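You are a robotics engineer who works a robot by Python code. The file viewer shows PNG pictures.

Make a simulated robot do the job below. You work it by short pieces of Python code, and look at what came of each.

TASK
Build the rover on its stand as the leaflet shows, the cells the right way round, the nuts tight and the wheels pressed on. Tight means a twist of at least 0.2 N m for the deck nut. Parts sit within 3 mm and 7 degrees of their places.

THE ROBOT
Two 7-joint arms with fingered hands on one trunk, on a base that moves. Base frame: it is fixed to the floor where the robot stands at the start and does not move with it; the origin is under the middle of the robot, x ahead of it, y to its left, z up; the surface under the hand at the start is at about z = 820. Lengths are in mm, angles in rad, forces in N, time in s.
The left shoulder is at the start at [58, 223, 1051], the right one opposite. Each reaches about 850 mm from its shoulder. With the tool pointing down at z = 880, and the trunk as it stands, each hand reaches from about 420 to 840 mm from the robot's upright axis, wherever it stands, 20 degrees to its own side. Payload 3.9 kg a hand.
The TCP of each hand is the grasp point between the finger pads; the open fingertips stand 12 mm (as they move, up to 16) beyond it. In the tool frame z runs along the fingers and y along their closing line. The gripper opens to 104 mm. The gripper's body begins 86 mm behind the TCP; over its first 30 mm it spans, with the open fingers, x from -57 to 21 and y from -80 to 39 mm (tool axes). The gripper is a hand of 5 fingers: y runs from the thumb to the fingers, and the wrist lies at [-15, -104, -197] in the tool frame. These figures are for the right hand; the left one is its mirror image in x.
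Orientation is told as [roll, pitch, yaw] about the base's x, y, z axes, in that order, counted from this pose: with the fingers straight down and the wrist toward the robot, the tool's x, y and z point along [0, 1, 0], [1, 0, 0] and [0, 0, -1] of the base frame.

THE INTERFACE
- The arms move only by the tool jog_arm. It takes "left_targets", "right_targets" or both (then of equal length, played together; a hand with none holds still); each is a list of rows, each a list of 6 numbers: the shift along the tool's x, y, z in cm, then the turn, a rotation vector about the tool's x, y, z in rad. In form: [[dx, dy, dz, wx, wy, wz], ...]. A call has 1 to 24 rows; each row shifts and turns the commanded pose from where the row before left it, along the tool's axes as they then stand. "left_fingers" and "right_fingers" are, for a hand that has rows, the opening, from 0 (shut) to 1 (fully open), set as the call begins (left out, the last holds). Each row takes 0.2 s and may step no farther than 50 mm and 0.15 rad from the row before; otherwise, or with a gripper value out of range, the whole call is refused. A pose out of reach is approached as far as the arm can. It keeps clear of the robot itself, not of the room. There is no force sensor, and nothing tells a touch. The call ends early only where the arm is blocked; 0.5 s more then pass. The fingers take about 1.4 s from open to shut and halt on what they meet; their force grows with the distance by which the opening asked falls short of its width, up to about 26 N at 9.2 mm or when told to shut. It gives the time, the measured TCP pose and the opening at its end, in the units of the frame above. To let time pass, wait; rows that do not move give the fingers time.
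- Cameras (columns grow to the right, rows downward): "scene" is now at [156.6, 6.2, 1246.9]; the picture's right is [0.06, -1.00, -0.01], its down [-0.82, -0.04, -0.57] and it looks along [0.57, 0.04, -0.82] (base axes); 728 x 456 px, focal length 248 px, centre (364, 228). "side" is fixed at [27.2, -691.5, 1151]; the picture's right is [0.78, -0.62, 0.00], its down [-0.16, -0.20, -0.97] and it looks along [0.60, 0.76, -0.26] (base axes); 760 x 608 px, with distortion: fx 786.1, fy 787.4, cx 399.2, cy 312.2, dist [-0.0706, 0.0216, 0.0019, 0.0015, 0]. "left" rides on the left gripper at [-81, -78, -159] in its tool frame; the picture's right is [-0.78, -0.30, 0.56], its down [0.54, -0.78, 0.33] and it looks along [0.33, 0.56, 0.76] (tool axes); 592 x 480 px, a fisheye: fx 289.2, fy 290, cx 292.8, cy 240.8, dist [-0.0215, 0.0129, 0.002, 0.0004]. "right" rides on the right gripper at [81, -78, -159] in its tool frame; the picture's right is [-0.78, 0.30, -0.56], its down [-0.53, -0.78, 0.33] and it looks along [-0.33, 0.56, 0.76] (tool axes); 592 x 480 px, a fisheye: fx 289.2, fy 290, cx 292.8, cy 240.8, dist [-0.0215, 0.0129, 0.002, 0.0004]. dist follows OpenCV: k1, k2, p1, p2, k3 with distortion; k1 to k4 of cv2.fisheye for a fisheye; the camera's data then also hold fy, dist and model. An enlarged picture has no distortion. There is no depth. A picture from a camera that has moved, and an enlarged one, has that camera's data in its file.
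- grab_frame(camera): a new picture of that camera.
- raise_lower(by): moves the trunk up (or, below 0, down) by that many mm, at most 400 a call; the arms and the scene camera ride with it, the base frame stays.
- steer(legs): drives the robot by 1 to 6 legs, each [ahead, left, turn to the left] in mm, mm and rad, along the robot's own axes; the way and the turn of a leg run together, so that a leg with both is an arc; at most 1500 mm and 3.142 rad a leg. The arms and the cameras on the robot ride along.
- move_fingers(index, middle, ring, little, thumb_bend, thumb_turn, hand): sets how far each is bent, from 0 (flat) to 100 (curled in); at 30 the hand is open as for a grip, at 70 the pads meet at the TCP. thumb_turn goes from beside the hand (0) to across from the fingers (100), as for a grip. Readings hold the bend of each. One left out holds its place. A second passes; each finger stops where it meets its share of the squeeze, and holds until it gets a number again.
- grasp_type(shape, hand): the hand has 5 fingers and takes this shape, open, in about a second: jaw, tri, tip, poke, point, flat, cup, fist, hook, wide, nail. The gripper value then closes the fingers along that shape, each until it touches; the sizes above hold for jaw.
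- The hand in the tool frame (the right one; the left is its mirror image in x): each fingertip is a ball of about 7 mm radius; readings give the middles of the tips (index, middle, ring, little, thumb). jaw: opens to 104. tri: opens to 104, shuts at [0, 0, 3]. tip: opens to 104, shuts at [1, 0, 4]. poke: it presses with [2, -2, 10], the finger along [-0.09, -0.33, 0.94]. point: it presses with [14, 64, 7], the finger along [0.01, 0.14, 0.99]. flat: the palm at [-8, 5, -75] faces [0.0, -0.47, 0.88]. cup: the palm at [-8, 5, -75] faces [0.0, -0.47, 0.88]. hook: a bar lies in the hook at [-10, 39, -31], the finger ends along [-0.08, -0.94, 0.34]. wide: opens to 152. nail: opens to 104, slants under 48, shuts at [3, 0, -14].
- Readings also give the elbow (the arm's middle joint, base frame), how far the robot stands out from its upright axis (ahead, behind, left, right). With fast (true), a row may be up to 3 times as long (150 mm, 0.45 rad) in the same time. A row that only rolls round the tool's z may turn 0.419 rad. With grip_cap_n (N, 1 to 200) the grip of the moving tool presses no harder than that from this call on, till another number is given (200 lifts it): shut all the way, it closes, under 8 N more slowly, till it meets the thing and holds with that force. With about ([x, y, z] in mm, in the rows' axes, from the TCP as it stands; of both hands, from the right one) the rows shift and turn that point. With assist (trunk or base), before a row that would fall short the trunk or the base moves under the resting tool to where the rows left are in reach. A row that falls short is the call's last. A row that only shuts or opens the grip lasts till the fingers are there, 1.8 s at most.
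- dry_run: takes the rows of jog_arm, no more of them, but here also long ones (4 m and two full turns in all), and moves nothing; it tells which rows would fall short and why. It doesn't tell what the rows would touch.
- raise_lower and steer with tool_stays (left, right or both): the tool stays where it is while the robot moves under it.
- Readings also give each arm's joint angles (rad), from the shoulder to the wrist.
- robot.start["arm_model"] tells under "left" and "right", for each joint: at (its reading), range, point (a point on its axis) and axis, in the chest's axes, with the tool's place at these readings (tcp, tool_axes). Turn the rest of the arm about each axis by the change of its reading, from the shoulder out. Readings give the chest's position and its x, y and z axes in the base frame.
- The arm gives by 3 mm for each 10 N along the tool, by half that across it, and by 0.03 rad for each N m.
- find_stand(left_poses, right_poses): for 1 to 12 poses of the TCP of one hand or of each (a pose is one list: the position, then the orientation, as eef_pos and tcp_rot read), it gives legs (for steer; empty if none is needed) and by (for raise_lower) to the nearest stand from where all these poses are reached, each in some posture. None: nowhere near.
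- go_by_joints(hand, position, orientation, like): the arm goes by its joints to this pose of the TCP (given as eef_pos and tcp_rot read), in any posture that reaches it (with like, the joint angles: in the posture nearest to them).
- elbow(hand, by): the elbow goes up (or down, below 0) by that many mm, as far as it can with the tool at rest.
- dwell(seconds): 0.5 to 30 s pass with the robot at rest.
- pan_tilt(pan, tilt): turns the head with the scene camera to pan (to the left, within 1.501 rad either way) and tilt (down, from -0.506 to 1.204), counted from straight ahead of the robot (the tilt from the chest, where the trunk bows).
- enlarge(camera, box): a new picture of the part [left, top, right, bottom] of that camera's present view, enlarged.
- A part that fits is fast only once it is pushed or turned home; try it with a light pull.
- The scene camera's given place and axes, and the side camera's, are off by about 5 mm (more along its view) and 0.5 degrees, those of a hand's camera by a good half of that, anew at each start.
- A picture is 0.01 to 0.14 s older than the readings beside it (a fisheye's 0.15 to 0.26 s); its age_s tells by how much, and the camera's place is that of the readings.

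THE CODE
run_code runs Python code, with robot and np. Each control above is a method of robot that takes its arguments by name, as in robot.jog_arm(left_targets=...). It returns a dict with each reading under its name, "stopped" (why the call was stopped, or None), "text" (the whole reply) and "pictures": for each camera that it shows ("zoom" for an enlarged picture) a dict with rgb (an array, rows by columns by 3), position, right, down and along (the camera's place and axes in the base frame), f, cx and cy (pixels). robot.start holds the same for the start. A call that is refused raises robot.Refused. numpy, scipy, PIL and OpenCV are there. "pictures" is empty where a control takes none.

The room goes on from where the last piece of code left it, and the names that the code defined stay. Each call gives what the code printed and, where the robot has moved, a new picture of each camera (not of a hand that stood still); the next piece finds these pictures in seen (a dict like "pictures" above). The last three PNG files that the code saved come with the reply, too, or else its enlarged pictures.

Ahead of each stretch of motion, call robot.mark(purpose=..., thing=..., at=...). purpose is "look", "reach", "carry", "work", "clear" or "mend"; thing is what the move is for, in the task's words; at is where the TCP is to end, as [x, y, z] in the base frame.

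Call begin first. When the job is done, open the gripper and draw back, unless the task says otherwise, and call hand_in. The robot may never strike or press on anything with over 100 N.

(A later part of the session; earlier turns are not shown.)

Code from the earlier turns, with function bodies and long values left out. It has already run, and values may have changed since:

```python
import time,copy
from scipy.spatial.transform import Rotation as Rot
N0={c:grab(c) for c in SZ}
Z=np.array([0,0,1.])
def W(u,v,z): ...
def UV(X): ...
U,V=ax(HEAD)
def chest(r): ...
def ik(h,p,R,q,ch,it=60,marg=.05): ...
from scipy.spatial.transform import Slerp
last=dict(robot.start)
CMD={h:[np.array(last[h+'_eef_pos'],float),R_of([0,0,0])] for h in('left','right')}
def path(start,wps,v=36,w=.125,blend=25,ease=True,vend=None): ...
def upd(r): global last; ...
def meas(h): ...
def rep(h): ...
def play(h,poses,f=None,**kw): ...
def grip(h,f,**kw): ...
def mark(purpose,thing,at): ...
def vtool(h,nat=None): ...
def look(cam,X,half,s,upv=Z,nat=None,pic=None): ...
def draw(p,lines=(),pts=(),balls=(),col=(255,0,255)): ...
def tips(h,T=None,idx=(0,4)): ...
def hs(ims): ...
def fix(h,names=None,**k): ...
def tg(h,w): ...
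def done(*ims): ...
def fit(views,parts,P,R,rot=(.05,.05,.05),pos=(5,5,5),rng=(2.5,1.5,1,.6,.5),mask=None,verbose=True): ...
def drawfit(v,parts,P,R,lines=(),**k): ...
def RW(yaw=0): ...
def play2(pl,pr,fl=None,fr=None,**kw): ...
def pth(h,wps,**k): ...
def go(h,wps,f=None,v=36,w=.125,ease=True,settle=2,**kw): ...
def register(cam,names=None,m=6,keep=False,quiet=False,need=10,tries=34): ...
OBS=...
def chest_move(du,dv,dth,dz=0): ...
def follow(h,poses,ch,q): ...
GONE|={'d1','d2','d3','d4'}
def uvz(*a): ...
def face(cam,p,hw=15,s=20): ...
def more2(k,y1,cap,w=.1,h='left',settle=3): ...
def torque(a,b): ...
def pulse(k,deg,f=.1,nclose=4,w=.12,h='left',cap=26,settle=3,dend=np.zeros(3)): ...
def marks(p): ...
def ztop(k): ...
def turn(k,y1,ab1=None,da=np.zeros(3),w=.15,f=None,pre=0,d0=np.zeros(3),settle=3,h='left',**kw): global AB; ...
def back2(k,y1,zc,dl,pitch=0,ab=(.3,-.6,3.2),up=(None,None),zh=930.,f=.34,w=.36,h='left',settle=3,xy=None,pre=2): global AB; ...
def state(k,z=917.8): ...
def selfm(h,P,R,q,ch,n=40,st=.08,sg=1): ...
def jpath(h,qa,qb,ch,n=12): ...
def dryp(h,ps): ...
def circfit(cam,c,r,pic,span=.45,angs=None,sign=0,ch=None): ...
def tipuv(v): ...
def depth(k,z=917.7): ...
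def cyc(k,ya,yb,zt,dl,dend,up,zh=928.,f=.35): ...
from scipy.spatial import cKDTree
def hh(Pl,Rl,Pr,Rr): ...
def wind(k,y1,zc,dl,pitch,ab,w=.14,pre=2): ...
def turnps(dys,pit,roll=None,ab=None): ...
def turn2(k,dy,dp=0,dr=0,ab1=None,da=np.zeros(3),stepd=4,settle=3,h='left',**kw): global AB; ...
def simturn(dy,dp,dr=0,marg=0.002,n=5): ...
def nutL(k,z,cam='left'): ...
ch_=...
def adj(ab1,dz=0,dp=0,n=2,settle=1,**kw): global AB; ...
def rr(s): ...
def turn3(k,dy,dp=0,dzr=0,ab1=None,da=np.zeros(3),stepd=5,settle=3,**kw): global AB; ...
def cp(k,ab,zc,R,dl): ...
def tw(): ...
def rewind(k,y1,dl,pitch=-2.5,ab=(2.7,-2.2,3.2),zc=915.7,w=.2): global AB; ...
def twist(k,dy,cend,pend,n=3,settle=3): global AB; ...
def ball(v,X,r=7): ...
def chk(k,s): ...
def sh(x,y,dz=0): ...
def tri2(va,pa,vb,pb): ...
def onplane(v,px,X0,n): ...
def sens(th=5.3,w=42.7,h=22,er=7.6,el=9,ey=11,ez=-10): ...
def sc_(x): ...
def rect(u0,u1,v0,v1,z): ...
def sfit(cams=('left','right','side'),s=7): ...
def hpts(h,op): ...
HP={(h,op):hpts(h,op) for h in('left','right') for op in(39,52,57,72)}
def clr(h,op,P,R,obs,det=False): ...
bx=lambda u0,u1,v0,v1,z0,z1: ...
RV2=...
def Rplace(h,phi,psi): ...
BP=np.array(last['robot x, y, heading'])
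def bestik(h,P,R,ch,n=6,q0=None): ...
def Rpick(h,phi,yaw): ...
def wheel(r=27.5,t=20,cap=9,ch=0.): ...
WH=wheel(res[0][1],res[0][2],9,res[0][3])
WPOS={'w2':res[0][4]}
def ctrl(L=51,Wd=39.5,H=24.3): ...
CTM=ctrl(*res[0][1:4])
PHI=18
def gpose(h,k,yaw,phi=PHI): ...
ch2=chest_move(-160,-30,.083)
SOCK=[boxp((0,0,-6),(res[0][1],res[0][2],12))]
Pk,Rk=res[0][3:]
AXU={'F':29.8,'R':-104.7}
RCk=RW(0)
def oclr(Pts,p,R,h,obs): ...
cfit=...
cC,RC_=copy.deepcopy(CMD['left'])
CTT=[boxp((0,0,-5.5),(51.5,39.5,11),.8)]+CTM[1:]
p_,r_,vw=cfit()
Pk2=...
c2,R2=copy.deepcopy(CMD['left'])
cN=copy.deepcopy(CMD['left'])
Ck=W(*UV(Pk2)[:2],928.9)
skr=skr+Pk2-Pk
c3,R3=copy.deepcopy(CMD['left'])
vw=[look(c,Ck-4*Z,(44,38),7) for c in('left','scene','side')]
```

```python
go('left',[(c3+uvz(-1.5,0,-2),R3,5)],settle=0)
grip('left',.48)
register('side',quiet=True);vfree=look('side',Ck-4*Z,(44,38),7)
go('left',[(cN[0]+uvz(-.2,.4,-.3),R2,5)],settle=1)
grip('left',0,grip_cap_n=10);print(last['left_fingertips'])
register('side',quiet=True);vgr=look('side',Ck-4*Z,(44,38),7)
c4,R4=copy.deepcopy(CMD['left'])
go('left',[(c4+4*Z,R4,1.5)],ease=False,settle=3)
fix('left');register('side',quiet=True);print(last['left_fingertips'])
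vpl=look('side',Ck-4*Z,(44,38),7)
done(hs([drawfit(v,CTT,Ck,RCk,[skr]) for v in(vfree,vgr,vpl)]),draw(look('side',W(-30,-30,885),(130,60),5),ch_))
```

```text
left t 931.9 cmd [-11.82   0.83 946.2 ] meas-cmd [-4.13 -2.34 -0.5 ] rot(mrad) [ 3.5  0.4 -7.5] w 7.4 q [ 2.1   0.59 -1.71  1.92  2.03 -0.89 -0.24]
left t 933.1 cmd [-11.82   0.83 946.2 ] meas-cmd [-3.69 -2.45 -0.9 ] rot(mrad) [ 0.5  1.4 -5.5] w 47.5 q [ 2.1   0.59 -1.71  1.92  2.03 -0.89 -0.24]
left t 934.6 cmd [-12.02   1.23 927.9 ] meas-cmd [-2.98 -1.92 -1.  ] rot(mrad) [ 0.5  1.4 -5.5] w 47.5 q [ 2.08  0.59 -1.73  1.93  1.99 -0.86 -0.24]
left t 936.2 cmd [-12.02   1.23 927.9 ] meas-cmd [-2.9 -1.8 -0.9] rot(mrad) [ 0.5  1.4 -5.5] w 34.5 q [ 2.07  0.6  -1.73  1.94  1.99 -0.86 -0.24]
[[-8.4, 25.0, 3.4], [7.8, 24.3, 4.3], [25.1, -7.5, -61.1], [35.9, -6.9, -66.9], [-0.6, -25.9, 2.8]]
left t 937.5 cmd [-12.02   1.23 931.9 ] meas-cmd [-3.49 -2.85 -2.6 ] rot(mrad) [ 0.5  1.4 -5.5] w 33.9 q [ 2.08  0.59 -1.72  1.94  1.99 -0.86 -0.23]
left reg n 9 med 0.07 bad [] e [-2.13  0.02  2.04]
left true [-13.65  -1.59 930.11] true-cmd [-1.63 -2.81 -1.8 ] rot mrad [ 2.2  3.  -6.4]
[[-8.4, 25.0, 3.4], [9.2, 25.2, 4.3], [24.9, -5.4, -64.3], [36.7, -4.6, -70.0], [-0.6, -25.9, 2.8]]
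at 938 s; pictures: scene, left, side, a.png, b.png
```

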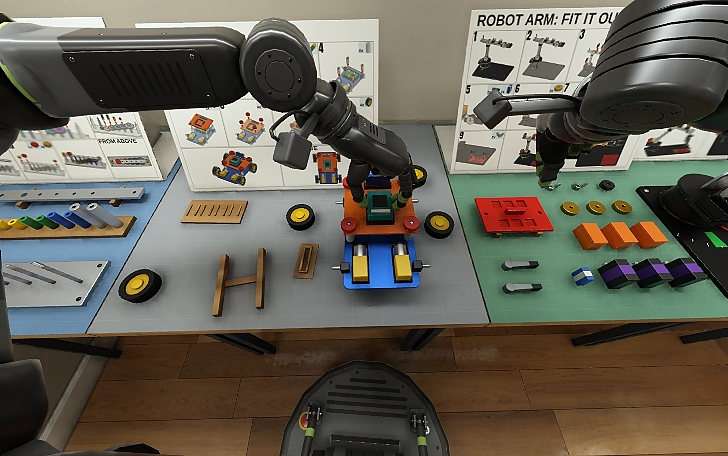

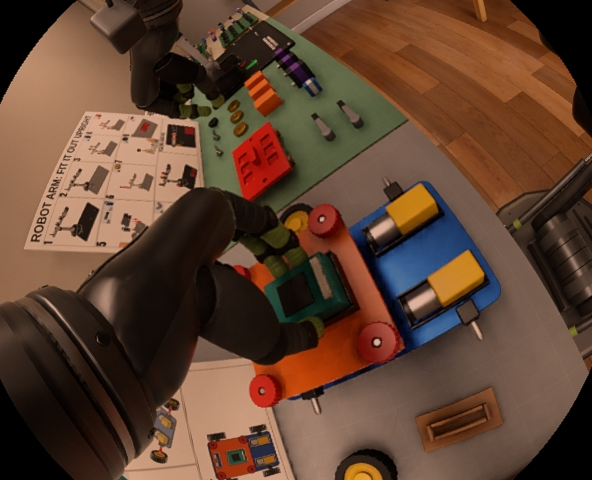

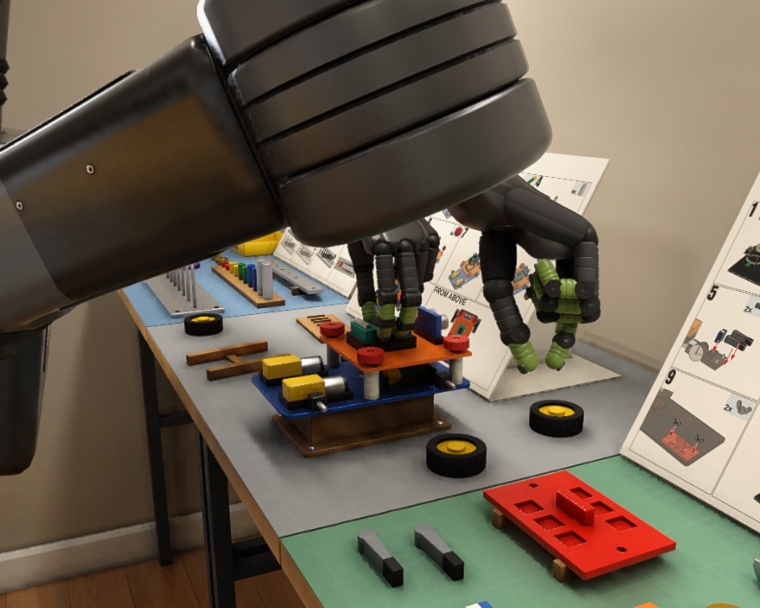

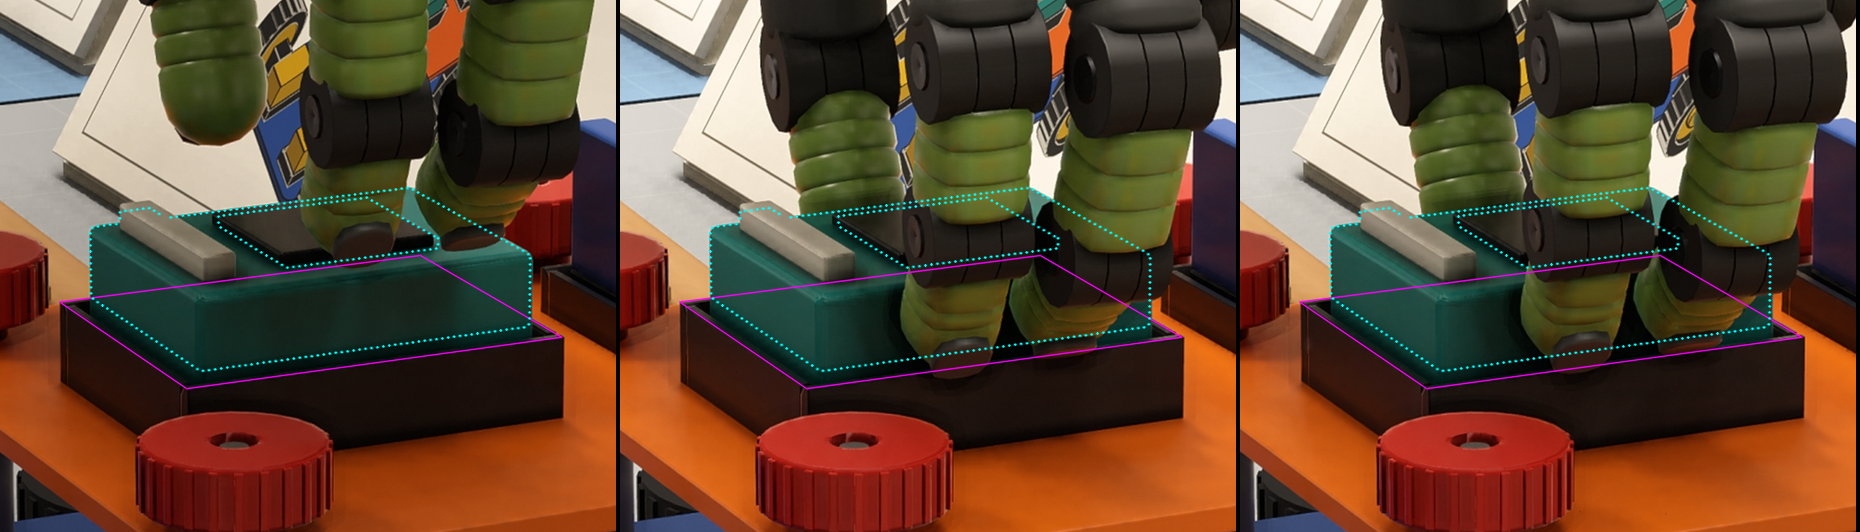

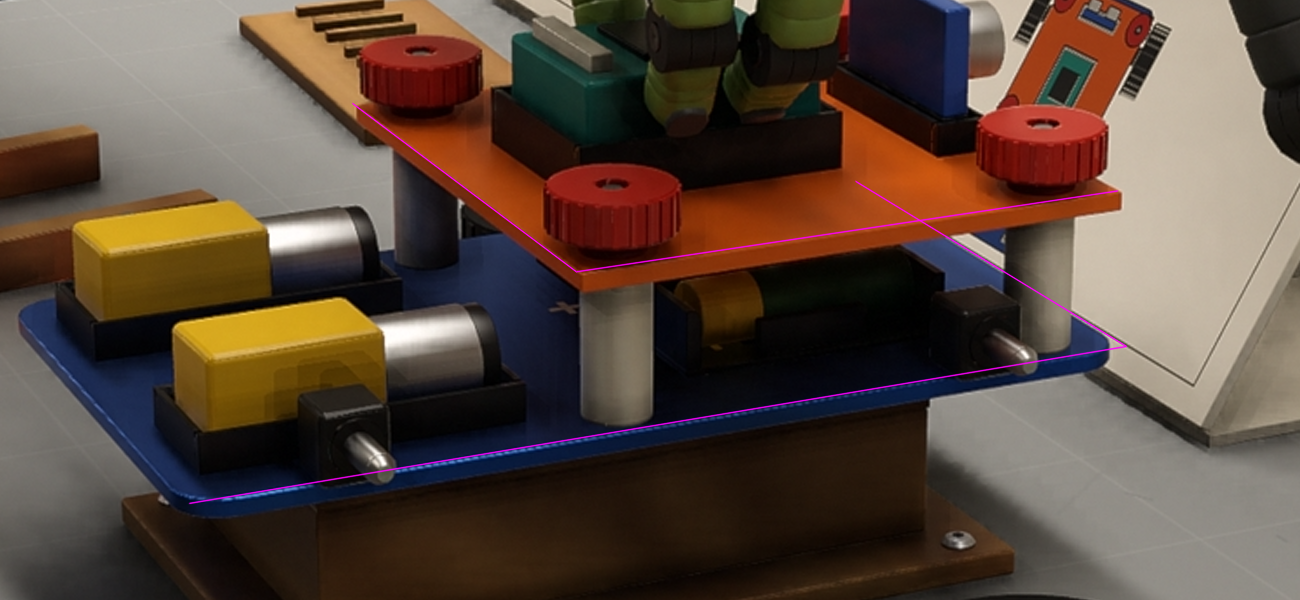

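```python
def rw(s): return np.array([np.cross(U,s*V),U,s*V]).T*[1,1,1]
def wpath(h,st,k,gap=11,psi=15,hp=None):
    s=1 if h=='left' else -1;R=Rplace(h,PHI,psi);hp=np.array([0,0,3.3])+st[1].T@(-11.7*Z) if hp is None else hp
    tgt=lambda g:W(AXU[k],s*(79+g),879)-R@hp
    mid=Slerp([0,1],Rot.from_matrix([st[1],R]))(.6).as_matrix()
    return [(st[0]+uvz(0,s*4,30),st[1],14),(W(.4*UV(st[0])[0]+.6*AXU[k],s*(max(150,.5*abs(UV(st[0])[1])+70)),905),mid),(tgt(gap+18),R,20),(tgt(gap),R,8)]
ALL={**OBS,**RV2}
GY={'w2':-30,'w3':-15}
G={h:gpose(h,k,GY[k]) for h,k in(('left','w2'),('right','w3'))}
def hh2(a,b,op=72):
    A=a[0]+HP['left',op][0][::2]@a[1].T;B=b[0]+HP['right',op][0][::2]@b[1].T;return round(cKDTree(A).query(B)[0].min())
print(hh2(G['left'],G['right']))
hov={h:(G[h][0]+65*Z,G[h][1]) for h in G}
stL=(c4,R4)
pl=path(stL,[tg('left',w) for w in[(c4+32*Z,R4,14),(W(15,100,965),Rpick('left',9,-55),30),hov['left']+(24,)]])
pr=pth('right',[(W(4,-170,935),hov['right'][1],14),hov['right']+(14,)])
print(len(pl),len(pr),dryp('left',[stL]+pl),dryp('right',pr))
pr=[tuple(CMD['right'])]*max(0,len(pl)-len(pr))+pr
fl=follow('left',pl,chest(last),np.array(last['left_joint angles']));fr=follow('right',pr,chest(last),np.array(last['right_joint angles']))
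for a,b,f,g in zip(pl,pr,fl,fr): print(UV(a[0]).round(),hh2(a,b),clr('left',72,*a,ALL),round(f[1],2),'|',clr('right',72,*b,ALL),round(g[1],2))
Q={}
for h,f in(('left',fl),('right',fr)):
    q=f[-1][2]
    for t in np.linspace(0,1,6): q,e,Ps=ik(h,*hov[h],q,chest_move(-160*t,-30*t,.083*t))
    ps=path(hov[h],[G[h]+(20,)]);ps2=path(G[h],wpath(h,G[h],'F'));Q[h]=ps2
    print(h)
    for (p,R),f in zip(ps+ps2,follow(h,ps+ps2,ch2,q)): print('  ',UV(p).round(),clr(h,57,p,R,ALL),round(f[0],1),round(f[1],2),f[2].round(1),UV(f[3][3]).round())
print([hh2(a,b) for a,b in zip(Q['left'],Q['right'])])
done()
```

```text
50
13 12 every row is in reach every row is in reach
[-12.   2. 932.] 94 (11.5, 'nRR', 'fc-12') 0.59 | (129.8, 'table', 'fc-12') 0.29
[-11.   3. 945.] 83 (14.6, 'ctrl', 'fc9') 0.59 | (128.1, 'table', 'fc-12') 0.28
[-10.   6. 956.] 67 (19.5, 'ctrl', 'fc-12') 0.6 | (123.5, 'table', 'fc-12') 0.28
[ -6.  18. 962.] 60 (19.3, 'ctrl', 'fc-12') 0.56 | (118.4, 'table', 'fc-12') 0.28
[ -1.  37. 963.] 62 (19.7, 'ctrl', 'fc-12') 0.5 | (113.4, 'table', 'fc-12') 0.28
[  4.  56. 964.] 65 (20.3, 'ctrl', 'fc-12') 0.44 | (108.3, 'table', 'fc-12') 0.28
[  9.  76. 965.] 68 (24.9, 'ctrl', 'fc-12') 0.39 | (97.6, 'nRR', 'thumb2') 0.28
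[ 14.  94. 965.] 73 (34.4, 'sens', 'fc-12') 0.34 | (83.8, 'nRR', 'thumb2') 0.29
[ 19. 111. 956.] 78 (26.2, 'nFL', 'fc-12') 0.3 | (70.2, 'nRR', 'thumb2') 0.29
[ 24. 125. 940.] 81 (24.1, 'nFL', 'fc-12') 0.25 | (57.0, 'nRR', 'thumb2') 0.3
[ 29. 139. 923.] 72 (31.8, 'nFL', 'fc-12') 0.22 | (43.8, 'nRR', 'thumb2') 0.31
[ 33. 152. 908.] 54 (41.4, 'nFL', 'fb-12') 0.2 | (31.7, 'nRR', 'thumb2') 0.32
[ 34. 157. 903.] 47 (44.9, 'nFL', 'fb-12') 0.2 | (27.3, 'nRR', 'thumb2') 0.32
left
   [ 33. 154. 895.] (42.1, 'nFL', 'f-12') 0.0 0.85 [ 1.8  0.6 -1.6  1.6  1.1 -1.2  0.5] [-260.  410. 1078.]
   [ 33. 154. 878.] (37.0, 'ax11', 'fb-12') 0.0 0.86 [ 1.8  0.6 -1.6  1.6  1.  -1.1  0.5] [-259.  411. 1068.]
   [ 33. 154. 859.] (23.7, 'table', 'fc-12') 0.0 0.86 [ 1.8  0.6 -1.6  1.7  1.  -1.1  0.5] [-259.  411. 1056.]
   [ 33. 154. 842.] (6.7, 'table', 'fc-12') 0.0 0.86 [ 1.7  0.6 -1.6  1.6  1.  -1.1  0.5] [-259.  411. 1046.]
   [ 33. 154. 836.] (0.7, 'table', 'fc-12') 0.0 0.86 [ 1.7  0.6 -1.6  1.6  0.9 -1.1  0.5] [-259.  411. 1040.]
   [ 33. 154. 840.] (5.2, 'table', 'fc-12') 0.0 0.86 [ 1.7  0.6 -1.6  1.6  0.9 -1.1  0.5] [-259.  411. 1040.]
   [ 33. 156. 853.] (17.6, 'table', 'fc-12') 0.0 0.86 [ 1.7  0.6 -1.5  1.7  1.  -1.1  0.5] [-260.  413. 1044.]
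   [ 33. 157. 864.] (28.9, 'table', 'fc-12') 0.0 0.85 [ 1.7  0.7 -1.5  1.7  1.  -1.2  0.5] [-261.  413. 1047.]
   [ 32. 157. 871.] (36.8, 'table', 'fc-12') 0.0 0.86 [ 1.7  0.7 -1.5  1.6  1.1 -1.1  0.5] [-265.  419. 1044.]
   [ 32. 156. 875.] (42.7, 'table', 'fc-12') 0.0 0.89 [ 1.7  0.7 -1.4  1.6  1.1 -1.1  0.5] [-268.  424. 1040.]
   [ 32. 155. 880.] (47.7, 'table', 'fc9') 0.0 0.91 [ 1.7  0.7 -1.4  1.6  1.2 -1.1  0.5] [-272.  429. 1035.]
   [ 32. 154. 885.] (51.4, 'table', 'fc9') 0.0 0.93 [ 1.6  0.7 -1.3  1.5  1.3 -1.1  0.6] [-276.  434. 1030.]
   [ 32. 153. 889.] (52.1, 'ax11', 'fc-12') 0.0 0.95 [ 1.6  0.7 -1.3  1.5  1.4 -1.1  0.6] [-280.  438. 1024.]
   [ 31. 152. 894.] (52.7, 'ax11', 'fc-12') 0.0 0.98 [ 1.6  0.8 -1.3  1.5  1.4 -1.   0.6] [-285.  442. 1018.]
   [ 31. 151. 899.] (54.2, 'ax11', 'fc-12') 0.0 1.0 [ 1.5  0.8 -1.2  1.5  1.5 -1.   0.6] [-289.  446. 1011.]
   [ 31. 150. 902.] (55.8, 'ax11', 'fc-12') 0.0 1.03 [ 1.5  0.8 -1.2  1.5  1.6 -1.   0.7] [-294.  450. 1003.]
   [ 31. 147. 902.] (54.0, 'ax11', 'fc-12') 0.0 1.04 [ 1.5  0.8 -1.1  1.5  1.6 -0.9  0.7] [-299.  453.  993.]
   [ 31. 142. 898.] (50.4, 'ax11', 'fc-12') 0.0 1.04 [ 1.4  0.8 -1.1  1.5  1.7 -0.9  0.7] [-304.  455.  981.]
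   [ 31. 137. 893.] (47.0, 'ax11', 'fc-12') 0.0 1.04 [ 1.3  0.8 -1.1  1.5  1.7 -0.8  0.8] [-309.  456.  968.]
   [ 30. 132. 889.] (41.0, 'table', 'curl') 0.0 1.04 [ 1.3  0.8 -1.   1.5  1.7 -0.8  0.8] [-315.  456.  955.]
   [ 30. 127. 884.] (29.6, 'table', 'curl') 0.0 1.04 [ 1.2  0.8 -1.   1.5  1.8 -0.7  0.8] [-321.  455.  941.]
   [ 30. 122. 881.] (20.2, 'table', 'curl') 0.0 1.03 [ 1.2  0.8 -1.   1.5  1.8 -0.7  0.9] [-326.  454.  927.]
   [ 30. 115. 880.] (19.2, 'table', 'curl') 0.0 1.02 [ 1.1  0.8 -1.   1.5  1.8 -0.7  0.9] [-324.  450.  925.]
   [ 30. 107. 880.] (19.2, 'table', 'curl') 0.0 1.02 [ 1.1  0.8 -1.   1.5  1.8 -0.7  0.9] [-322.  447.  923.]
   [ 30. 105. 880.] (19.2, 'table', 'curl') 0.0 1.02 [ 1.1  0.8 -1.   1.5  1.8 -0.7  0.9] [-321.  445.  921.]
right
   [   7. -123.  895.] (29.5, 'nRR', 'thumb2') 0.0 0.46 [ 2.   0.3 -1.9  1.5  1.2 -1.5  1.3] [-232. -309. 1139.]
   [   7. -123.  878.] (23.5, 'nRR', 'thumb') 0.0 0.47 [ 2.   0.3 -1.9  1.5  1.1 -1.5  1.4] [-229. -310. 1127.]
   [   7. -123.  859.] (17.3, 'nRR', 'thumb') 0.0 0.48 [ 2.   0.3 -1.9  1.5  1.1 -1.5  1.4] [-226. -310. 1115.]
   [   7. -123.  842.] (6.6, 'table', 'fc-12') 0.0 0.49 [ 1.9  0.3 -1.9  1.5  1.1 -1.5  1.4] [-224. -310. 1103.]
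   [   7. -123.  836.] (0.5, 'table', 'fc-12') 0.0 0.48 [ 1.9  0.4 -1.9  1.5  1.1 -1.5  1.4] [-223. -310. 1097.]
   [   7. -124.  840.] (4.9, 'table', 'fc-12') 0.0 0.47 [ 1.9  0.4 -1.9  1.5  1.1 -1.5  1.4] [-224. -312. 1097.]
   [   7. -125.  852.] (17.1, 'table', 'fc-12') 0.0 0.45 [ 1.9  0.4 -1.8  1.5  1.1 -1.6  1.4] [-225. -314. 1101.]
   [   7. -127.  864.] (22.4, 'nRR', 'thumb') 0.0 0.44 [ 1.9  0.4 -1.8  1.5  1.1 -1.6  1.4] [-227. -317. 1106.]
   [   8. -130.  871.] (34.8, 'nRR', 'thumb') 0.0 0.5 [ 1.9  0.5 -1.8  1.6  1.1 -1.5  1.3] [-235. -341. 1103.]
   [  10. -133.  876.] (40.2, 'table', 'fc-12') 0.0 0.57 [ 1.9  0.5 -1.7  1.6  1.1 -1.4  1.3] [-244. -363. 1096.]
   [  12. -136.  881.] (44.6, 'table', 'fc9') 0.0 0.64 [ 1.9  0.6 -1.7  1.6  1.2 -1.4  1.3] [-254. -383. 1088.]
   [  14. -139.  886.] (48.0, 'table', 'fc9') 0.0 0.72 [ 1.8  0.7 -1.6  1.6  1.2 -1.3  1.3] [-265. -401. 1079.]
   [  16. -142.  891.] (51.5, 'table', 'fc9') 0.0 0.79 [ 1.8  0.7 -1.5  1.6  1.3 -1.2  1.3] [-276. -417. 1069.]
   [  17. -145.  896.] (55.2, 'table', 'fc9') 0.0 0.87 [ 1.8  0.8 -1.5  1.6  1.3 -1.1  1.3] [-287. -431. 1058.]
   [  19. -148.  901.] (59.0, 'table', 'fc9') 0.0 0.91 [ 1.7  0.8 -1.4  1.6  1.4 -1.1  1.2] [-297. -442. 1047.]
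   [  21. -147.  902.] (59.3, 'table', 'fc9') 0.0 0.92 [ 1.7  0.9 -1.4  1.6  1.5 -1.   1.2] [-306. -450. 1035.]
   [  23. -143.  899.] (54.4, 'table', 'fc9') 0.0 0.94 [ 1.6  0.9 -1.3  1.6  1.5 -0.9  1.1] [-312. -455. 1020.]
   [  25. -138.  894.] (48.5, 'table', 'fc9') 0.0 0.96 [ 1.5  0.9 -1.3  1.6  1.6 -0.8  1.1] [-318. -458. 1004.]
   [  27. -133.  889.] (42.2, 'table', 'curl') 0.0 0.98 [ 1.4  0.9 -1.2  1.5  1.7 -0.7  1. ] [-323. -458.  986.]
   [  28. -128.  884.] (30.0, 'table', 'curl') 0.0 1.0 [ 1.3  0.9 -1.2  1.5  1.9 -0.7  0.9] [-327. -455.  965.]
   [  30. -122.  881.] (20.3, 'table', 'curl') 0.0 0.9 [ 1.2  0.8 -1.1  1.5  2.  -0.6  0.8] [-330. -449.  944.]
   [  30. -114.  880.] (19.2, 'table', 'curl') 0.0 0.93 [ 1.2  0.8 -1.1  1.5  1.9 -0.6  0.8] [-328. -446.  941.]
   [  30. -107.  880.] (19.2, 'table', 'curl') 0.0 0.96 [ 1.2  0.8 -1.1  1.5  1.9 -0.6  0.8] [-326. -443.  938.]
   [  30. -105.  880.] (19.2, 'table', 'curl') 0.0 0.98 [ 1.2  0.8 -1.   1.5  1.9 -0.6  0.8] [-325. -441.  936.]
[50, 53, 56, 75, 100, 130, 166, 206, 248, 265, 265, 257, 248, 238, 229, 219, 208, 194, 184]
at 938 s; pictures: scene, side, a.png
```

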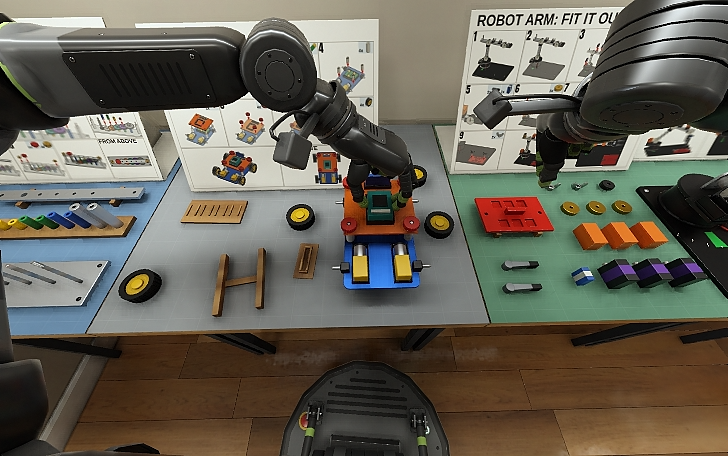

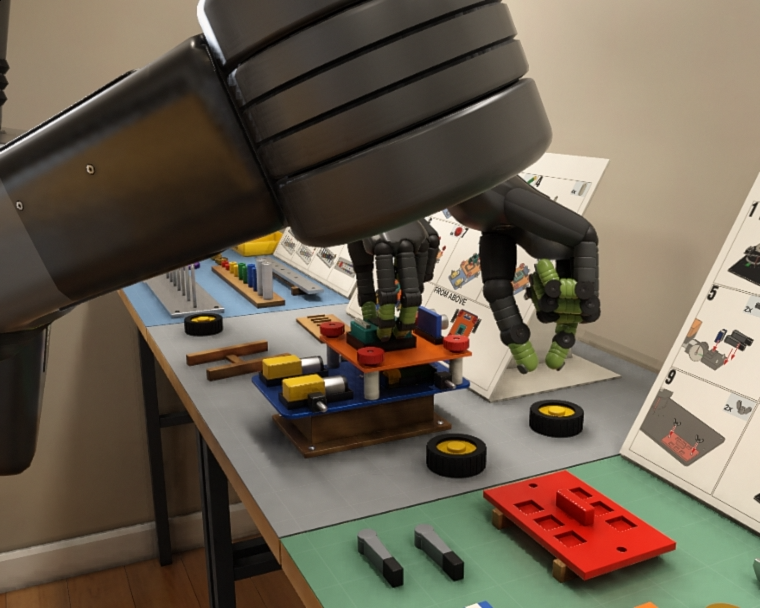

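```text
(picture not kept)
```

```python
mark('clear','controller',pl[2][0])
play('left',[(c4+2*Z,R4),stL,stL])
grip('left',.48)
play('left',pl[:3])
mark('reach','front wheels',G['left'][0])
upd(robot.grasp_type(shape='tri',hand='right'))
play2(pl[3:]+[pl[-1]],pr[3:],fl=.70,fr=.70)
d=(-160*U-30*V);th=BP[2]+.083/2;leg=[d[0]*np.cos(th)+d[1]*np.sin(th),-d[0]*np.sin(th)+d[1]*np.cos(th),.083];print(leg)
mL,mR=meas('left'),meas('right')
r=upd(robot.steer(legs=[[float(x) for x in leg]],tool_stays='both'));print(r['text'][:300])
print(last['robot x, y, heading'],UV(meas('left')[0])-UV(mL[0]),UV(meas('right')[0])-UV(mR[0]));rep('left');rep('right')
done()
```

```text
left t 938.2 cmd [-12.02   1.23 927.9 ] meas-cmd [-2.59 -1.84 -0.2 ] rot(mrad) [ 1.5  1.4 -6.5] w 34.0 q [ 2.07  0.6  -1.72  1.93  1.99 -0.86 -0.24]
left t 939.8 cmd [-12.02   1.23 927.9 ] meas-cmd [-2.38 -2.3  -0.4 ] rot(mrad) [ 2.5  3.4 -5.6] w 49.8 q [ 2.07  0.6  -1.72  1.93  1.99 -0.86 -0.24]
left t 940.8 cmd [ -9.91   6.27 956.33] meas-cmd [-1.27 -1.85 -1.73] rot(mrad) [ 4.5 -2.9 -3.1] w 49.8 q [ 2.1   0.61 -1.68  1.91  2.03 -0.92 -0.24]
left t 944.3 cmd [ 34.21 156.71 902.52] meas-cmd [-3.72 -0.1  -1.32] rot(mrad) [-2.7 -1.2 -7.7] w 74.6 q [ 2.33  0.77 -2.08  2.33  1.08 -1.18  1.14]
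right t 944.3 cmd [   5.19 -120.7   898.5 ] meas-cmd [-0.89 -1.86 -1.  ] rot(mrad) [2.4 3.4 1.3] w 72.5 q [ 2.11  0.48 -1.82  2.14  1.23 -1.74  1.68]
[np.float64(-158.58775471821224), np.float64(-36.74131262538325), 0.083]
t: 948.5
left_eef_pos: [571.6, 69.0, 902.0]
left_tcp_rot: [0.318, -0.005, -0.732]
left_width: 74.6
left_shape: tri
left_bend: [42.0, 42.0, 95.0, 96.0, 41.0, 99.0]
left_fingertips: [[-8.0, 42.9, 3.5], [9.2, 42.5, 3.9], [25.2, -7.6, -55.0], [35.6, -7.8, -61.7], [-0.5, -44.7, 3.0]]
left_joint angles: [
[-66.9, 60.7, -0.217] [ 0.78 -3.62  0.8 ] [-0.76 -1.7   2.1 ]
left t 948.5 cmd [ 34.21 156.71 902.52] meas-cmd [-2.94 -3.72 -0.52] rot(mrad) [ 3.  -3.3 -2.6] w 74.6 q [ 2.18  0.57 -2.06  1.66  1.27 -0.9   0.64]
right t 948.5 cmd [   5.19 -120.7   898.5 ] meas-cmd [-1.65 -3.56  1.1 ] rot(mrad) [-2.   2.5  1.3] w 72.5 q [ 2.04  0.37 -1.85  1.56  1.16 -1.58  1.34]
at 948 s; pictures: scene, right, left, side, a.png
```

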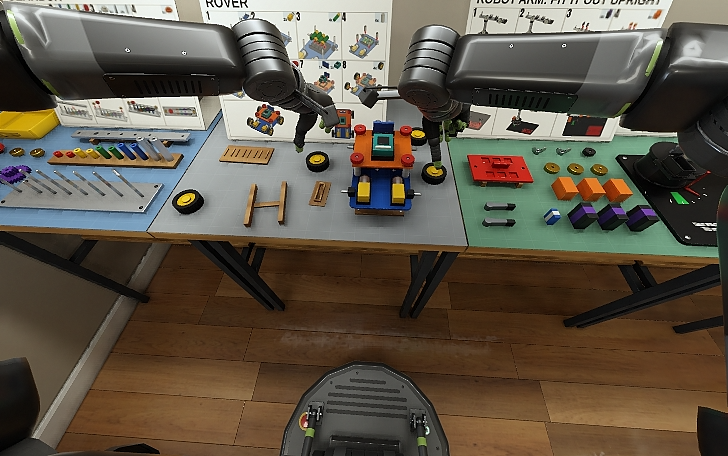

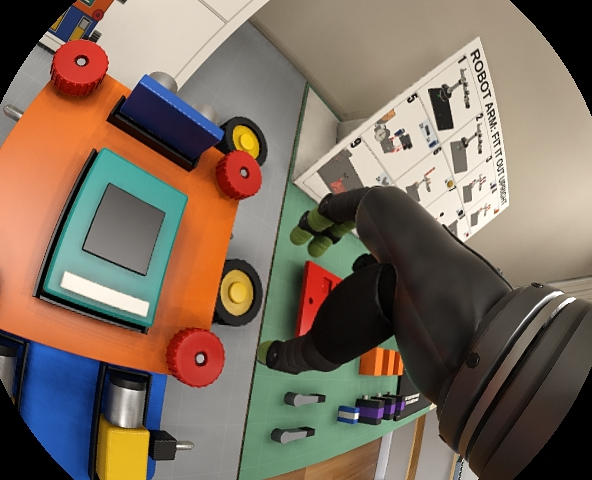

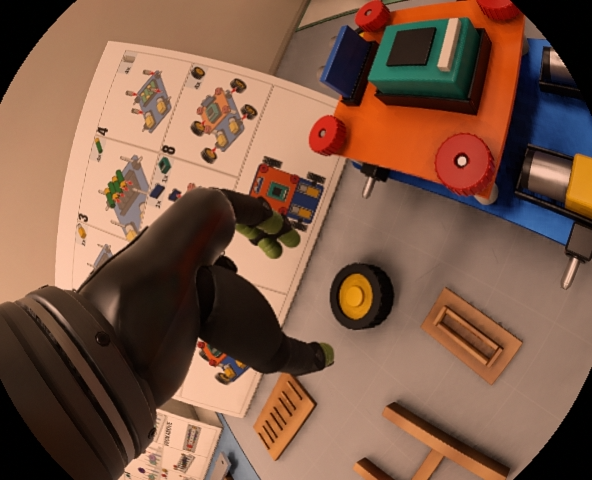

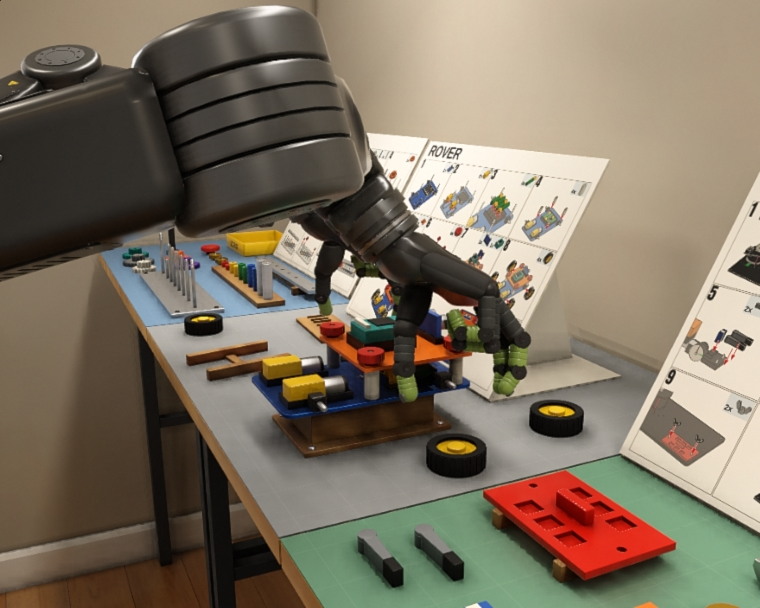

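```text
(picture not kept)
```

```python
BP=np.array(last['robot x, y, heading']);CHN=chest(last)
fix('left');fix('right');register('scene');register('side')
ims=[]
for h,k,cs in(('left','w2',('left','scene')),('right','w3',('right','side'))):
    vw=[look(c,WPOS[k]+10*Z,(42,38),5.5) for c in cs]
    WPOS[k]=fit(vw,WH,WPOS[k],RW(0),rot=(.001,.001,.001),pos=(2,2,.05),rng=(1.5,1,.5))[0];ims+=[drawfit(v,WH,WPOS[k],RW(0)) for v in vw]
    G[h]=gpose(h,k,GY[k]);print(h,'cam at grasp',UV(N0[h]['position']+G[h][0]-vtool(h)[0]),{a:b for a,b in clr(h,72,*G[h],ALL,True).items() if b[0]<30},last[h+'_fingertips'])
done(hs(ims),look('scene',N0['right']['position'],(90,70),5)['rgb'])
```

```text
left reg n 10 med 0.06 bad [] e [-1.15 -0.93  1.39]
left true [ 32.92 153.4  902.02] true-cmd [-1.3  -3.31 -0.5 ] rot mrad [ 1.8  0.6 -4. ]
right reg n 10 med 0.03 bad [] e [-1.73 -1.33  0.44]
right true [   5.42 -124.63  898.93] true-cmd [ 0.23 -3.93  0.44] rot mrad [0.2 3.5 1.4]
scene reg n 10 med 0.04 bad [] e [ 0.44 -0.12  0.02]
side reg n 10 med 0.04 bad [] e [ 0.68 -0.19  0.14]
fit [ 32.95 154.79 820.91] drot deg [-0.    0.01 -0.  ] inl [0.7, 0.53]
left cam at grasp [-99.3   83.21 961.9 ] {'table': (0.5, 'fc-12'), 'ax11': (23.4, 'f-12')} [[-8.0, 42.9, 3.5], [9.2, 42.5, 3.9], [25.2, -7.6, -55.0], [35.6, -7.8, -61.7], [-0.5, -44.7, 3.0]]
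fit [   5.97 -125.38  820.83] drot deg [-0.03  0.    0.  ] inl [0.45, 0.32]
right cam at grasp [-38.85  19.5  961.14] {'table': (0.4, 'fc-12'), 'deck': (17.0, 'thumb'), 'nFR': (18.8, 'palm'), 'nRR': (15.7, 'thumb'), 'ch': (29.2, 'thumb2'), 'ax1-1': (14.1, 'f-12'), 'ctrl': (20.1, 'cam')} [[9.1, 43.0, 3.6], [-8.6, 42.4, 4.6], [-24.9, -6.0, -55.3], [-36.0, -8.4, -61.7], [-0.4, -44.5, 3.2]]
at 948 s; pictures: a.png, b.png
```

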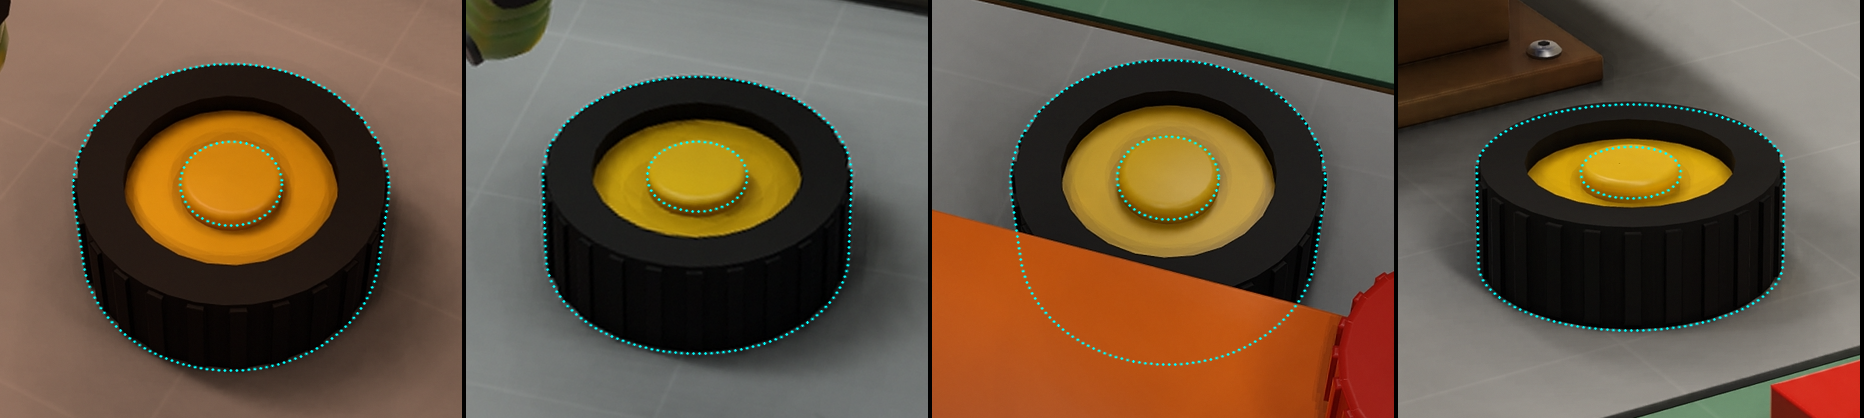

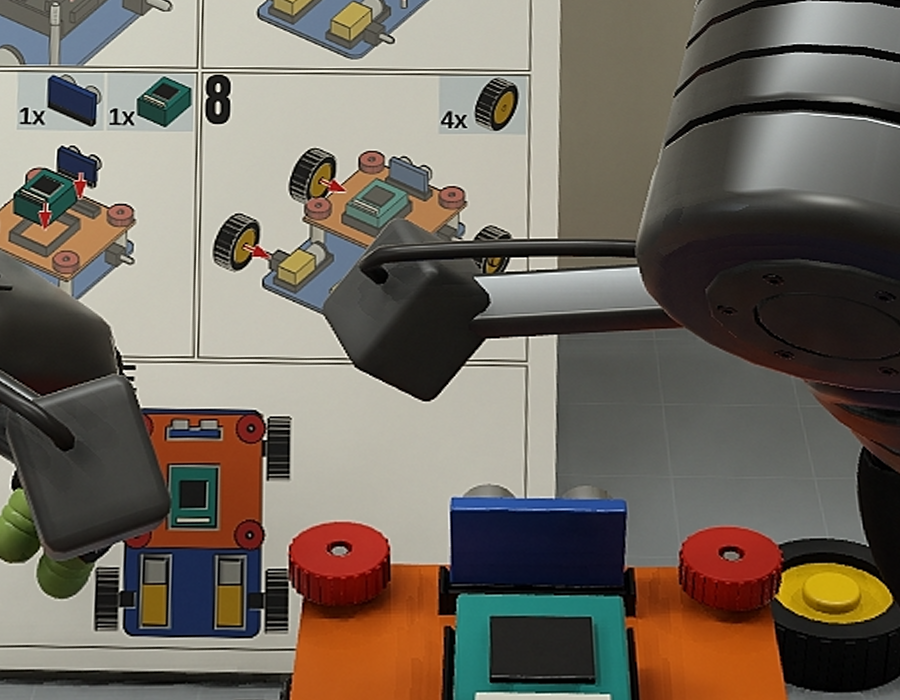

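```python
mark('reach','front wheels',G['left'][0])
P_={h:pth(h,[(G[h][0]+16*Z,G[h][1],16),(G[h][0]+2*Z,G[h][1],5)]) for h in G}
play2(P_['left']+[P_['left'][-1]]*2,P_['right']+[P_['right'][-1]]*2)
GONE.update({'w2','w3'}) if isinstance(GONE,set) else GONE.extend(['w2','w3'])
fix('left');fix('right');register('scene',quiet=True);register('side',quiet=True)
for h in G: print(h,UV(vtool(h)[0])-UV(G[h][0]),[UV(t).round(1) for t in tips(h,idx=(0,1,4))])
done(hs([look('left',WPOS['w2']+10*Z,(55,42),5)['rgb'],look('scene',WPOS['w2']+10*Z,(55,42),5)['rgb'],look('side',WPOS['w3']+10*Z,(65,42),5)['rgb']]))
```

```text
left t 951.4 cmd [ 33.74 157.22 838.25] meas-cmd [-2.26 -4.69  0.35] rot(mrad) [ 2.6 -5.7 -0.2] w 74.6 q [ 2.06  0.56 -2.1   1.67  1.1  -0.84  0.76]
right t 951.4 cmd [   6.   -120.47  837.24] meas-cmd [-2.97 -4.72 -0.14] rot(mrad) [-2.6  4.2  6.4] w 72.5 q [ 1.92  0.36 -1.89  1.57  1.06 -1.52  1.41]
left reg n 9 med 0.06 bad [] e [-0.79  0.63  2.44]
left true [ 33.23 153.47 837.98] true-cmd [-0.51 -3.75 -0.26] rot mrad [ 1.7 -2.7 -0.9]
right too few landmarks ['G1_0']
right true [   4.3  -126.09  837.82] true-cmd [-1.7  -5.62  0.59] rot mrad [-1.5  4.5  6.1]
left [ 0.79 -0.43  2.23] [array([ 67.2, 126.5, 832.3]), array([ 75.1, 141. , 837.3]), array([ -5.3, 176.1, 834.9])]
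right [-1.92 -1.69  2.15] [array([  47.8, -129.7,  831.5]), array([  42.9, -146.2,  836.1]), array([ -39.1, -116.1,  834.9])]
at 951 s; pictures: scene, right, left, side, a.png
```

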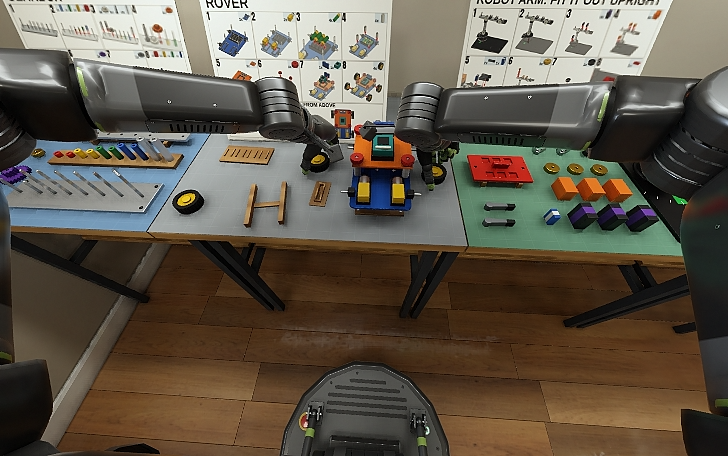

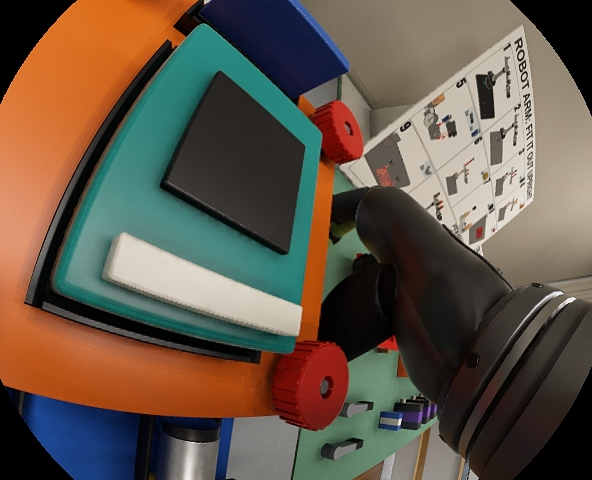

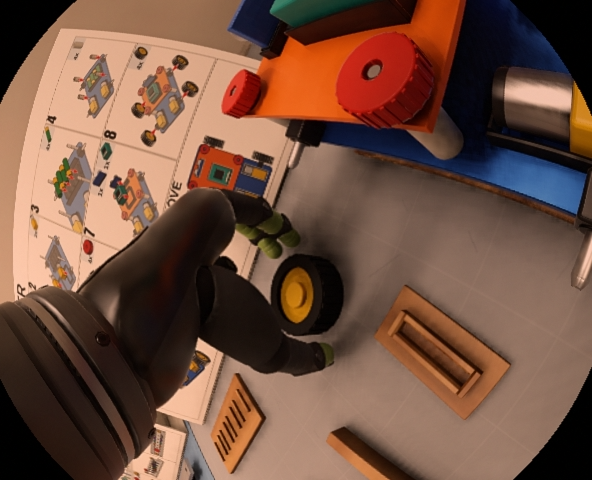

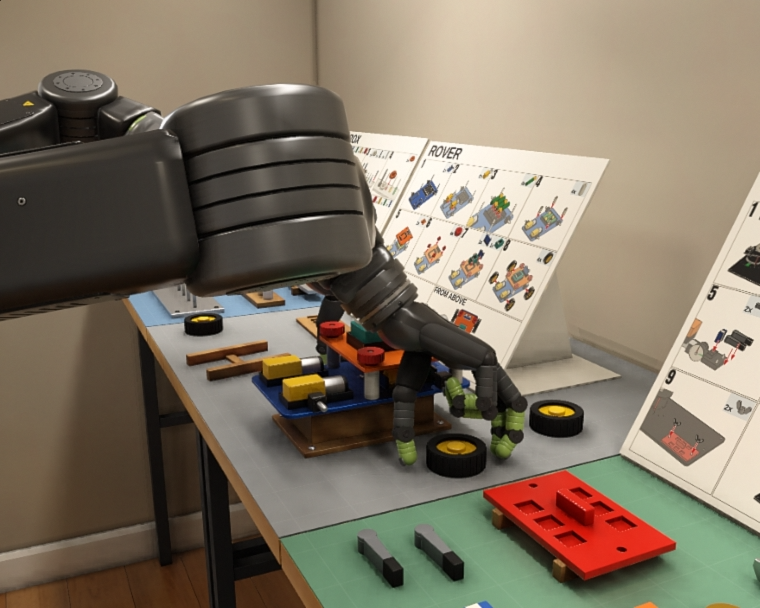

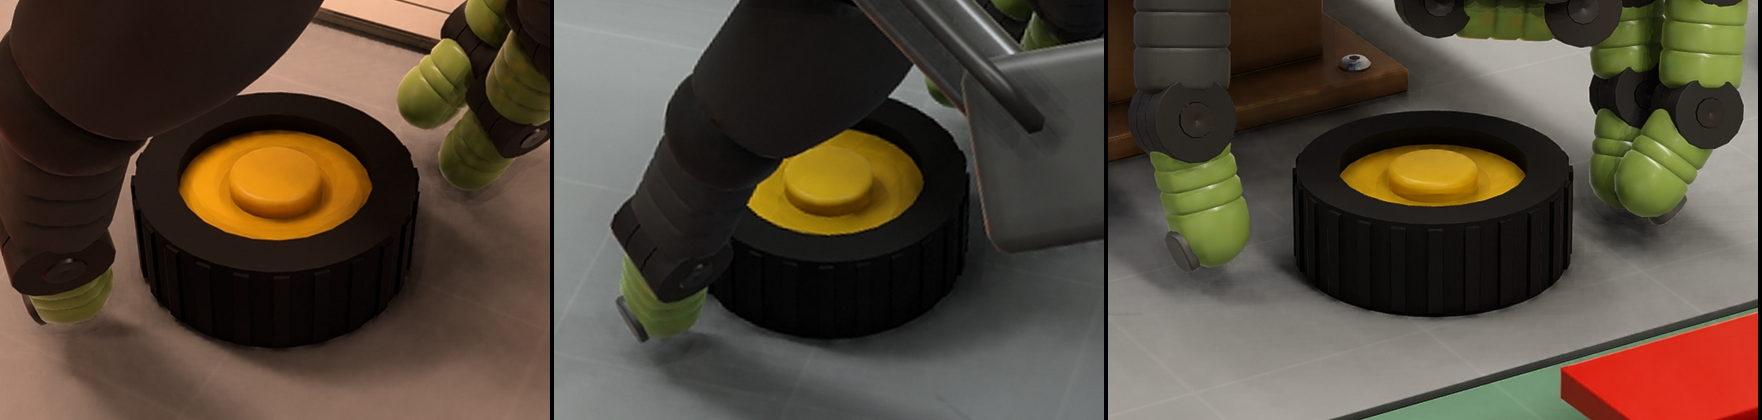

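```python
vs_=look('side',WPOS['w3']+10*Z,(65,30),10)
T=tips('right',idx=(0,1,4))
done(draw(vs_,balls=[(t,7) for t in T]),draw(look('left',WPOS['w2']+10*Z,(60,42),9),balls=[(t,7) for t in tips('left',idx=(0,1,4))]))
```

```text
at 951 s; pictures: a.png, b.png
```

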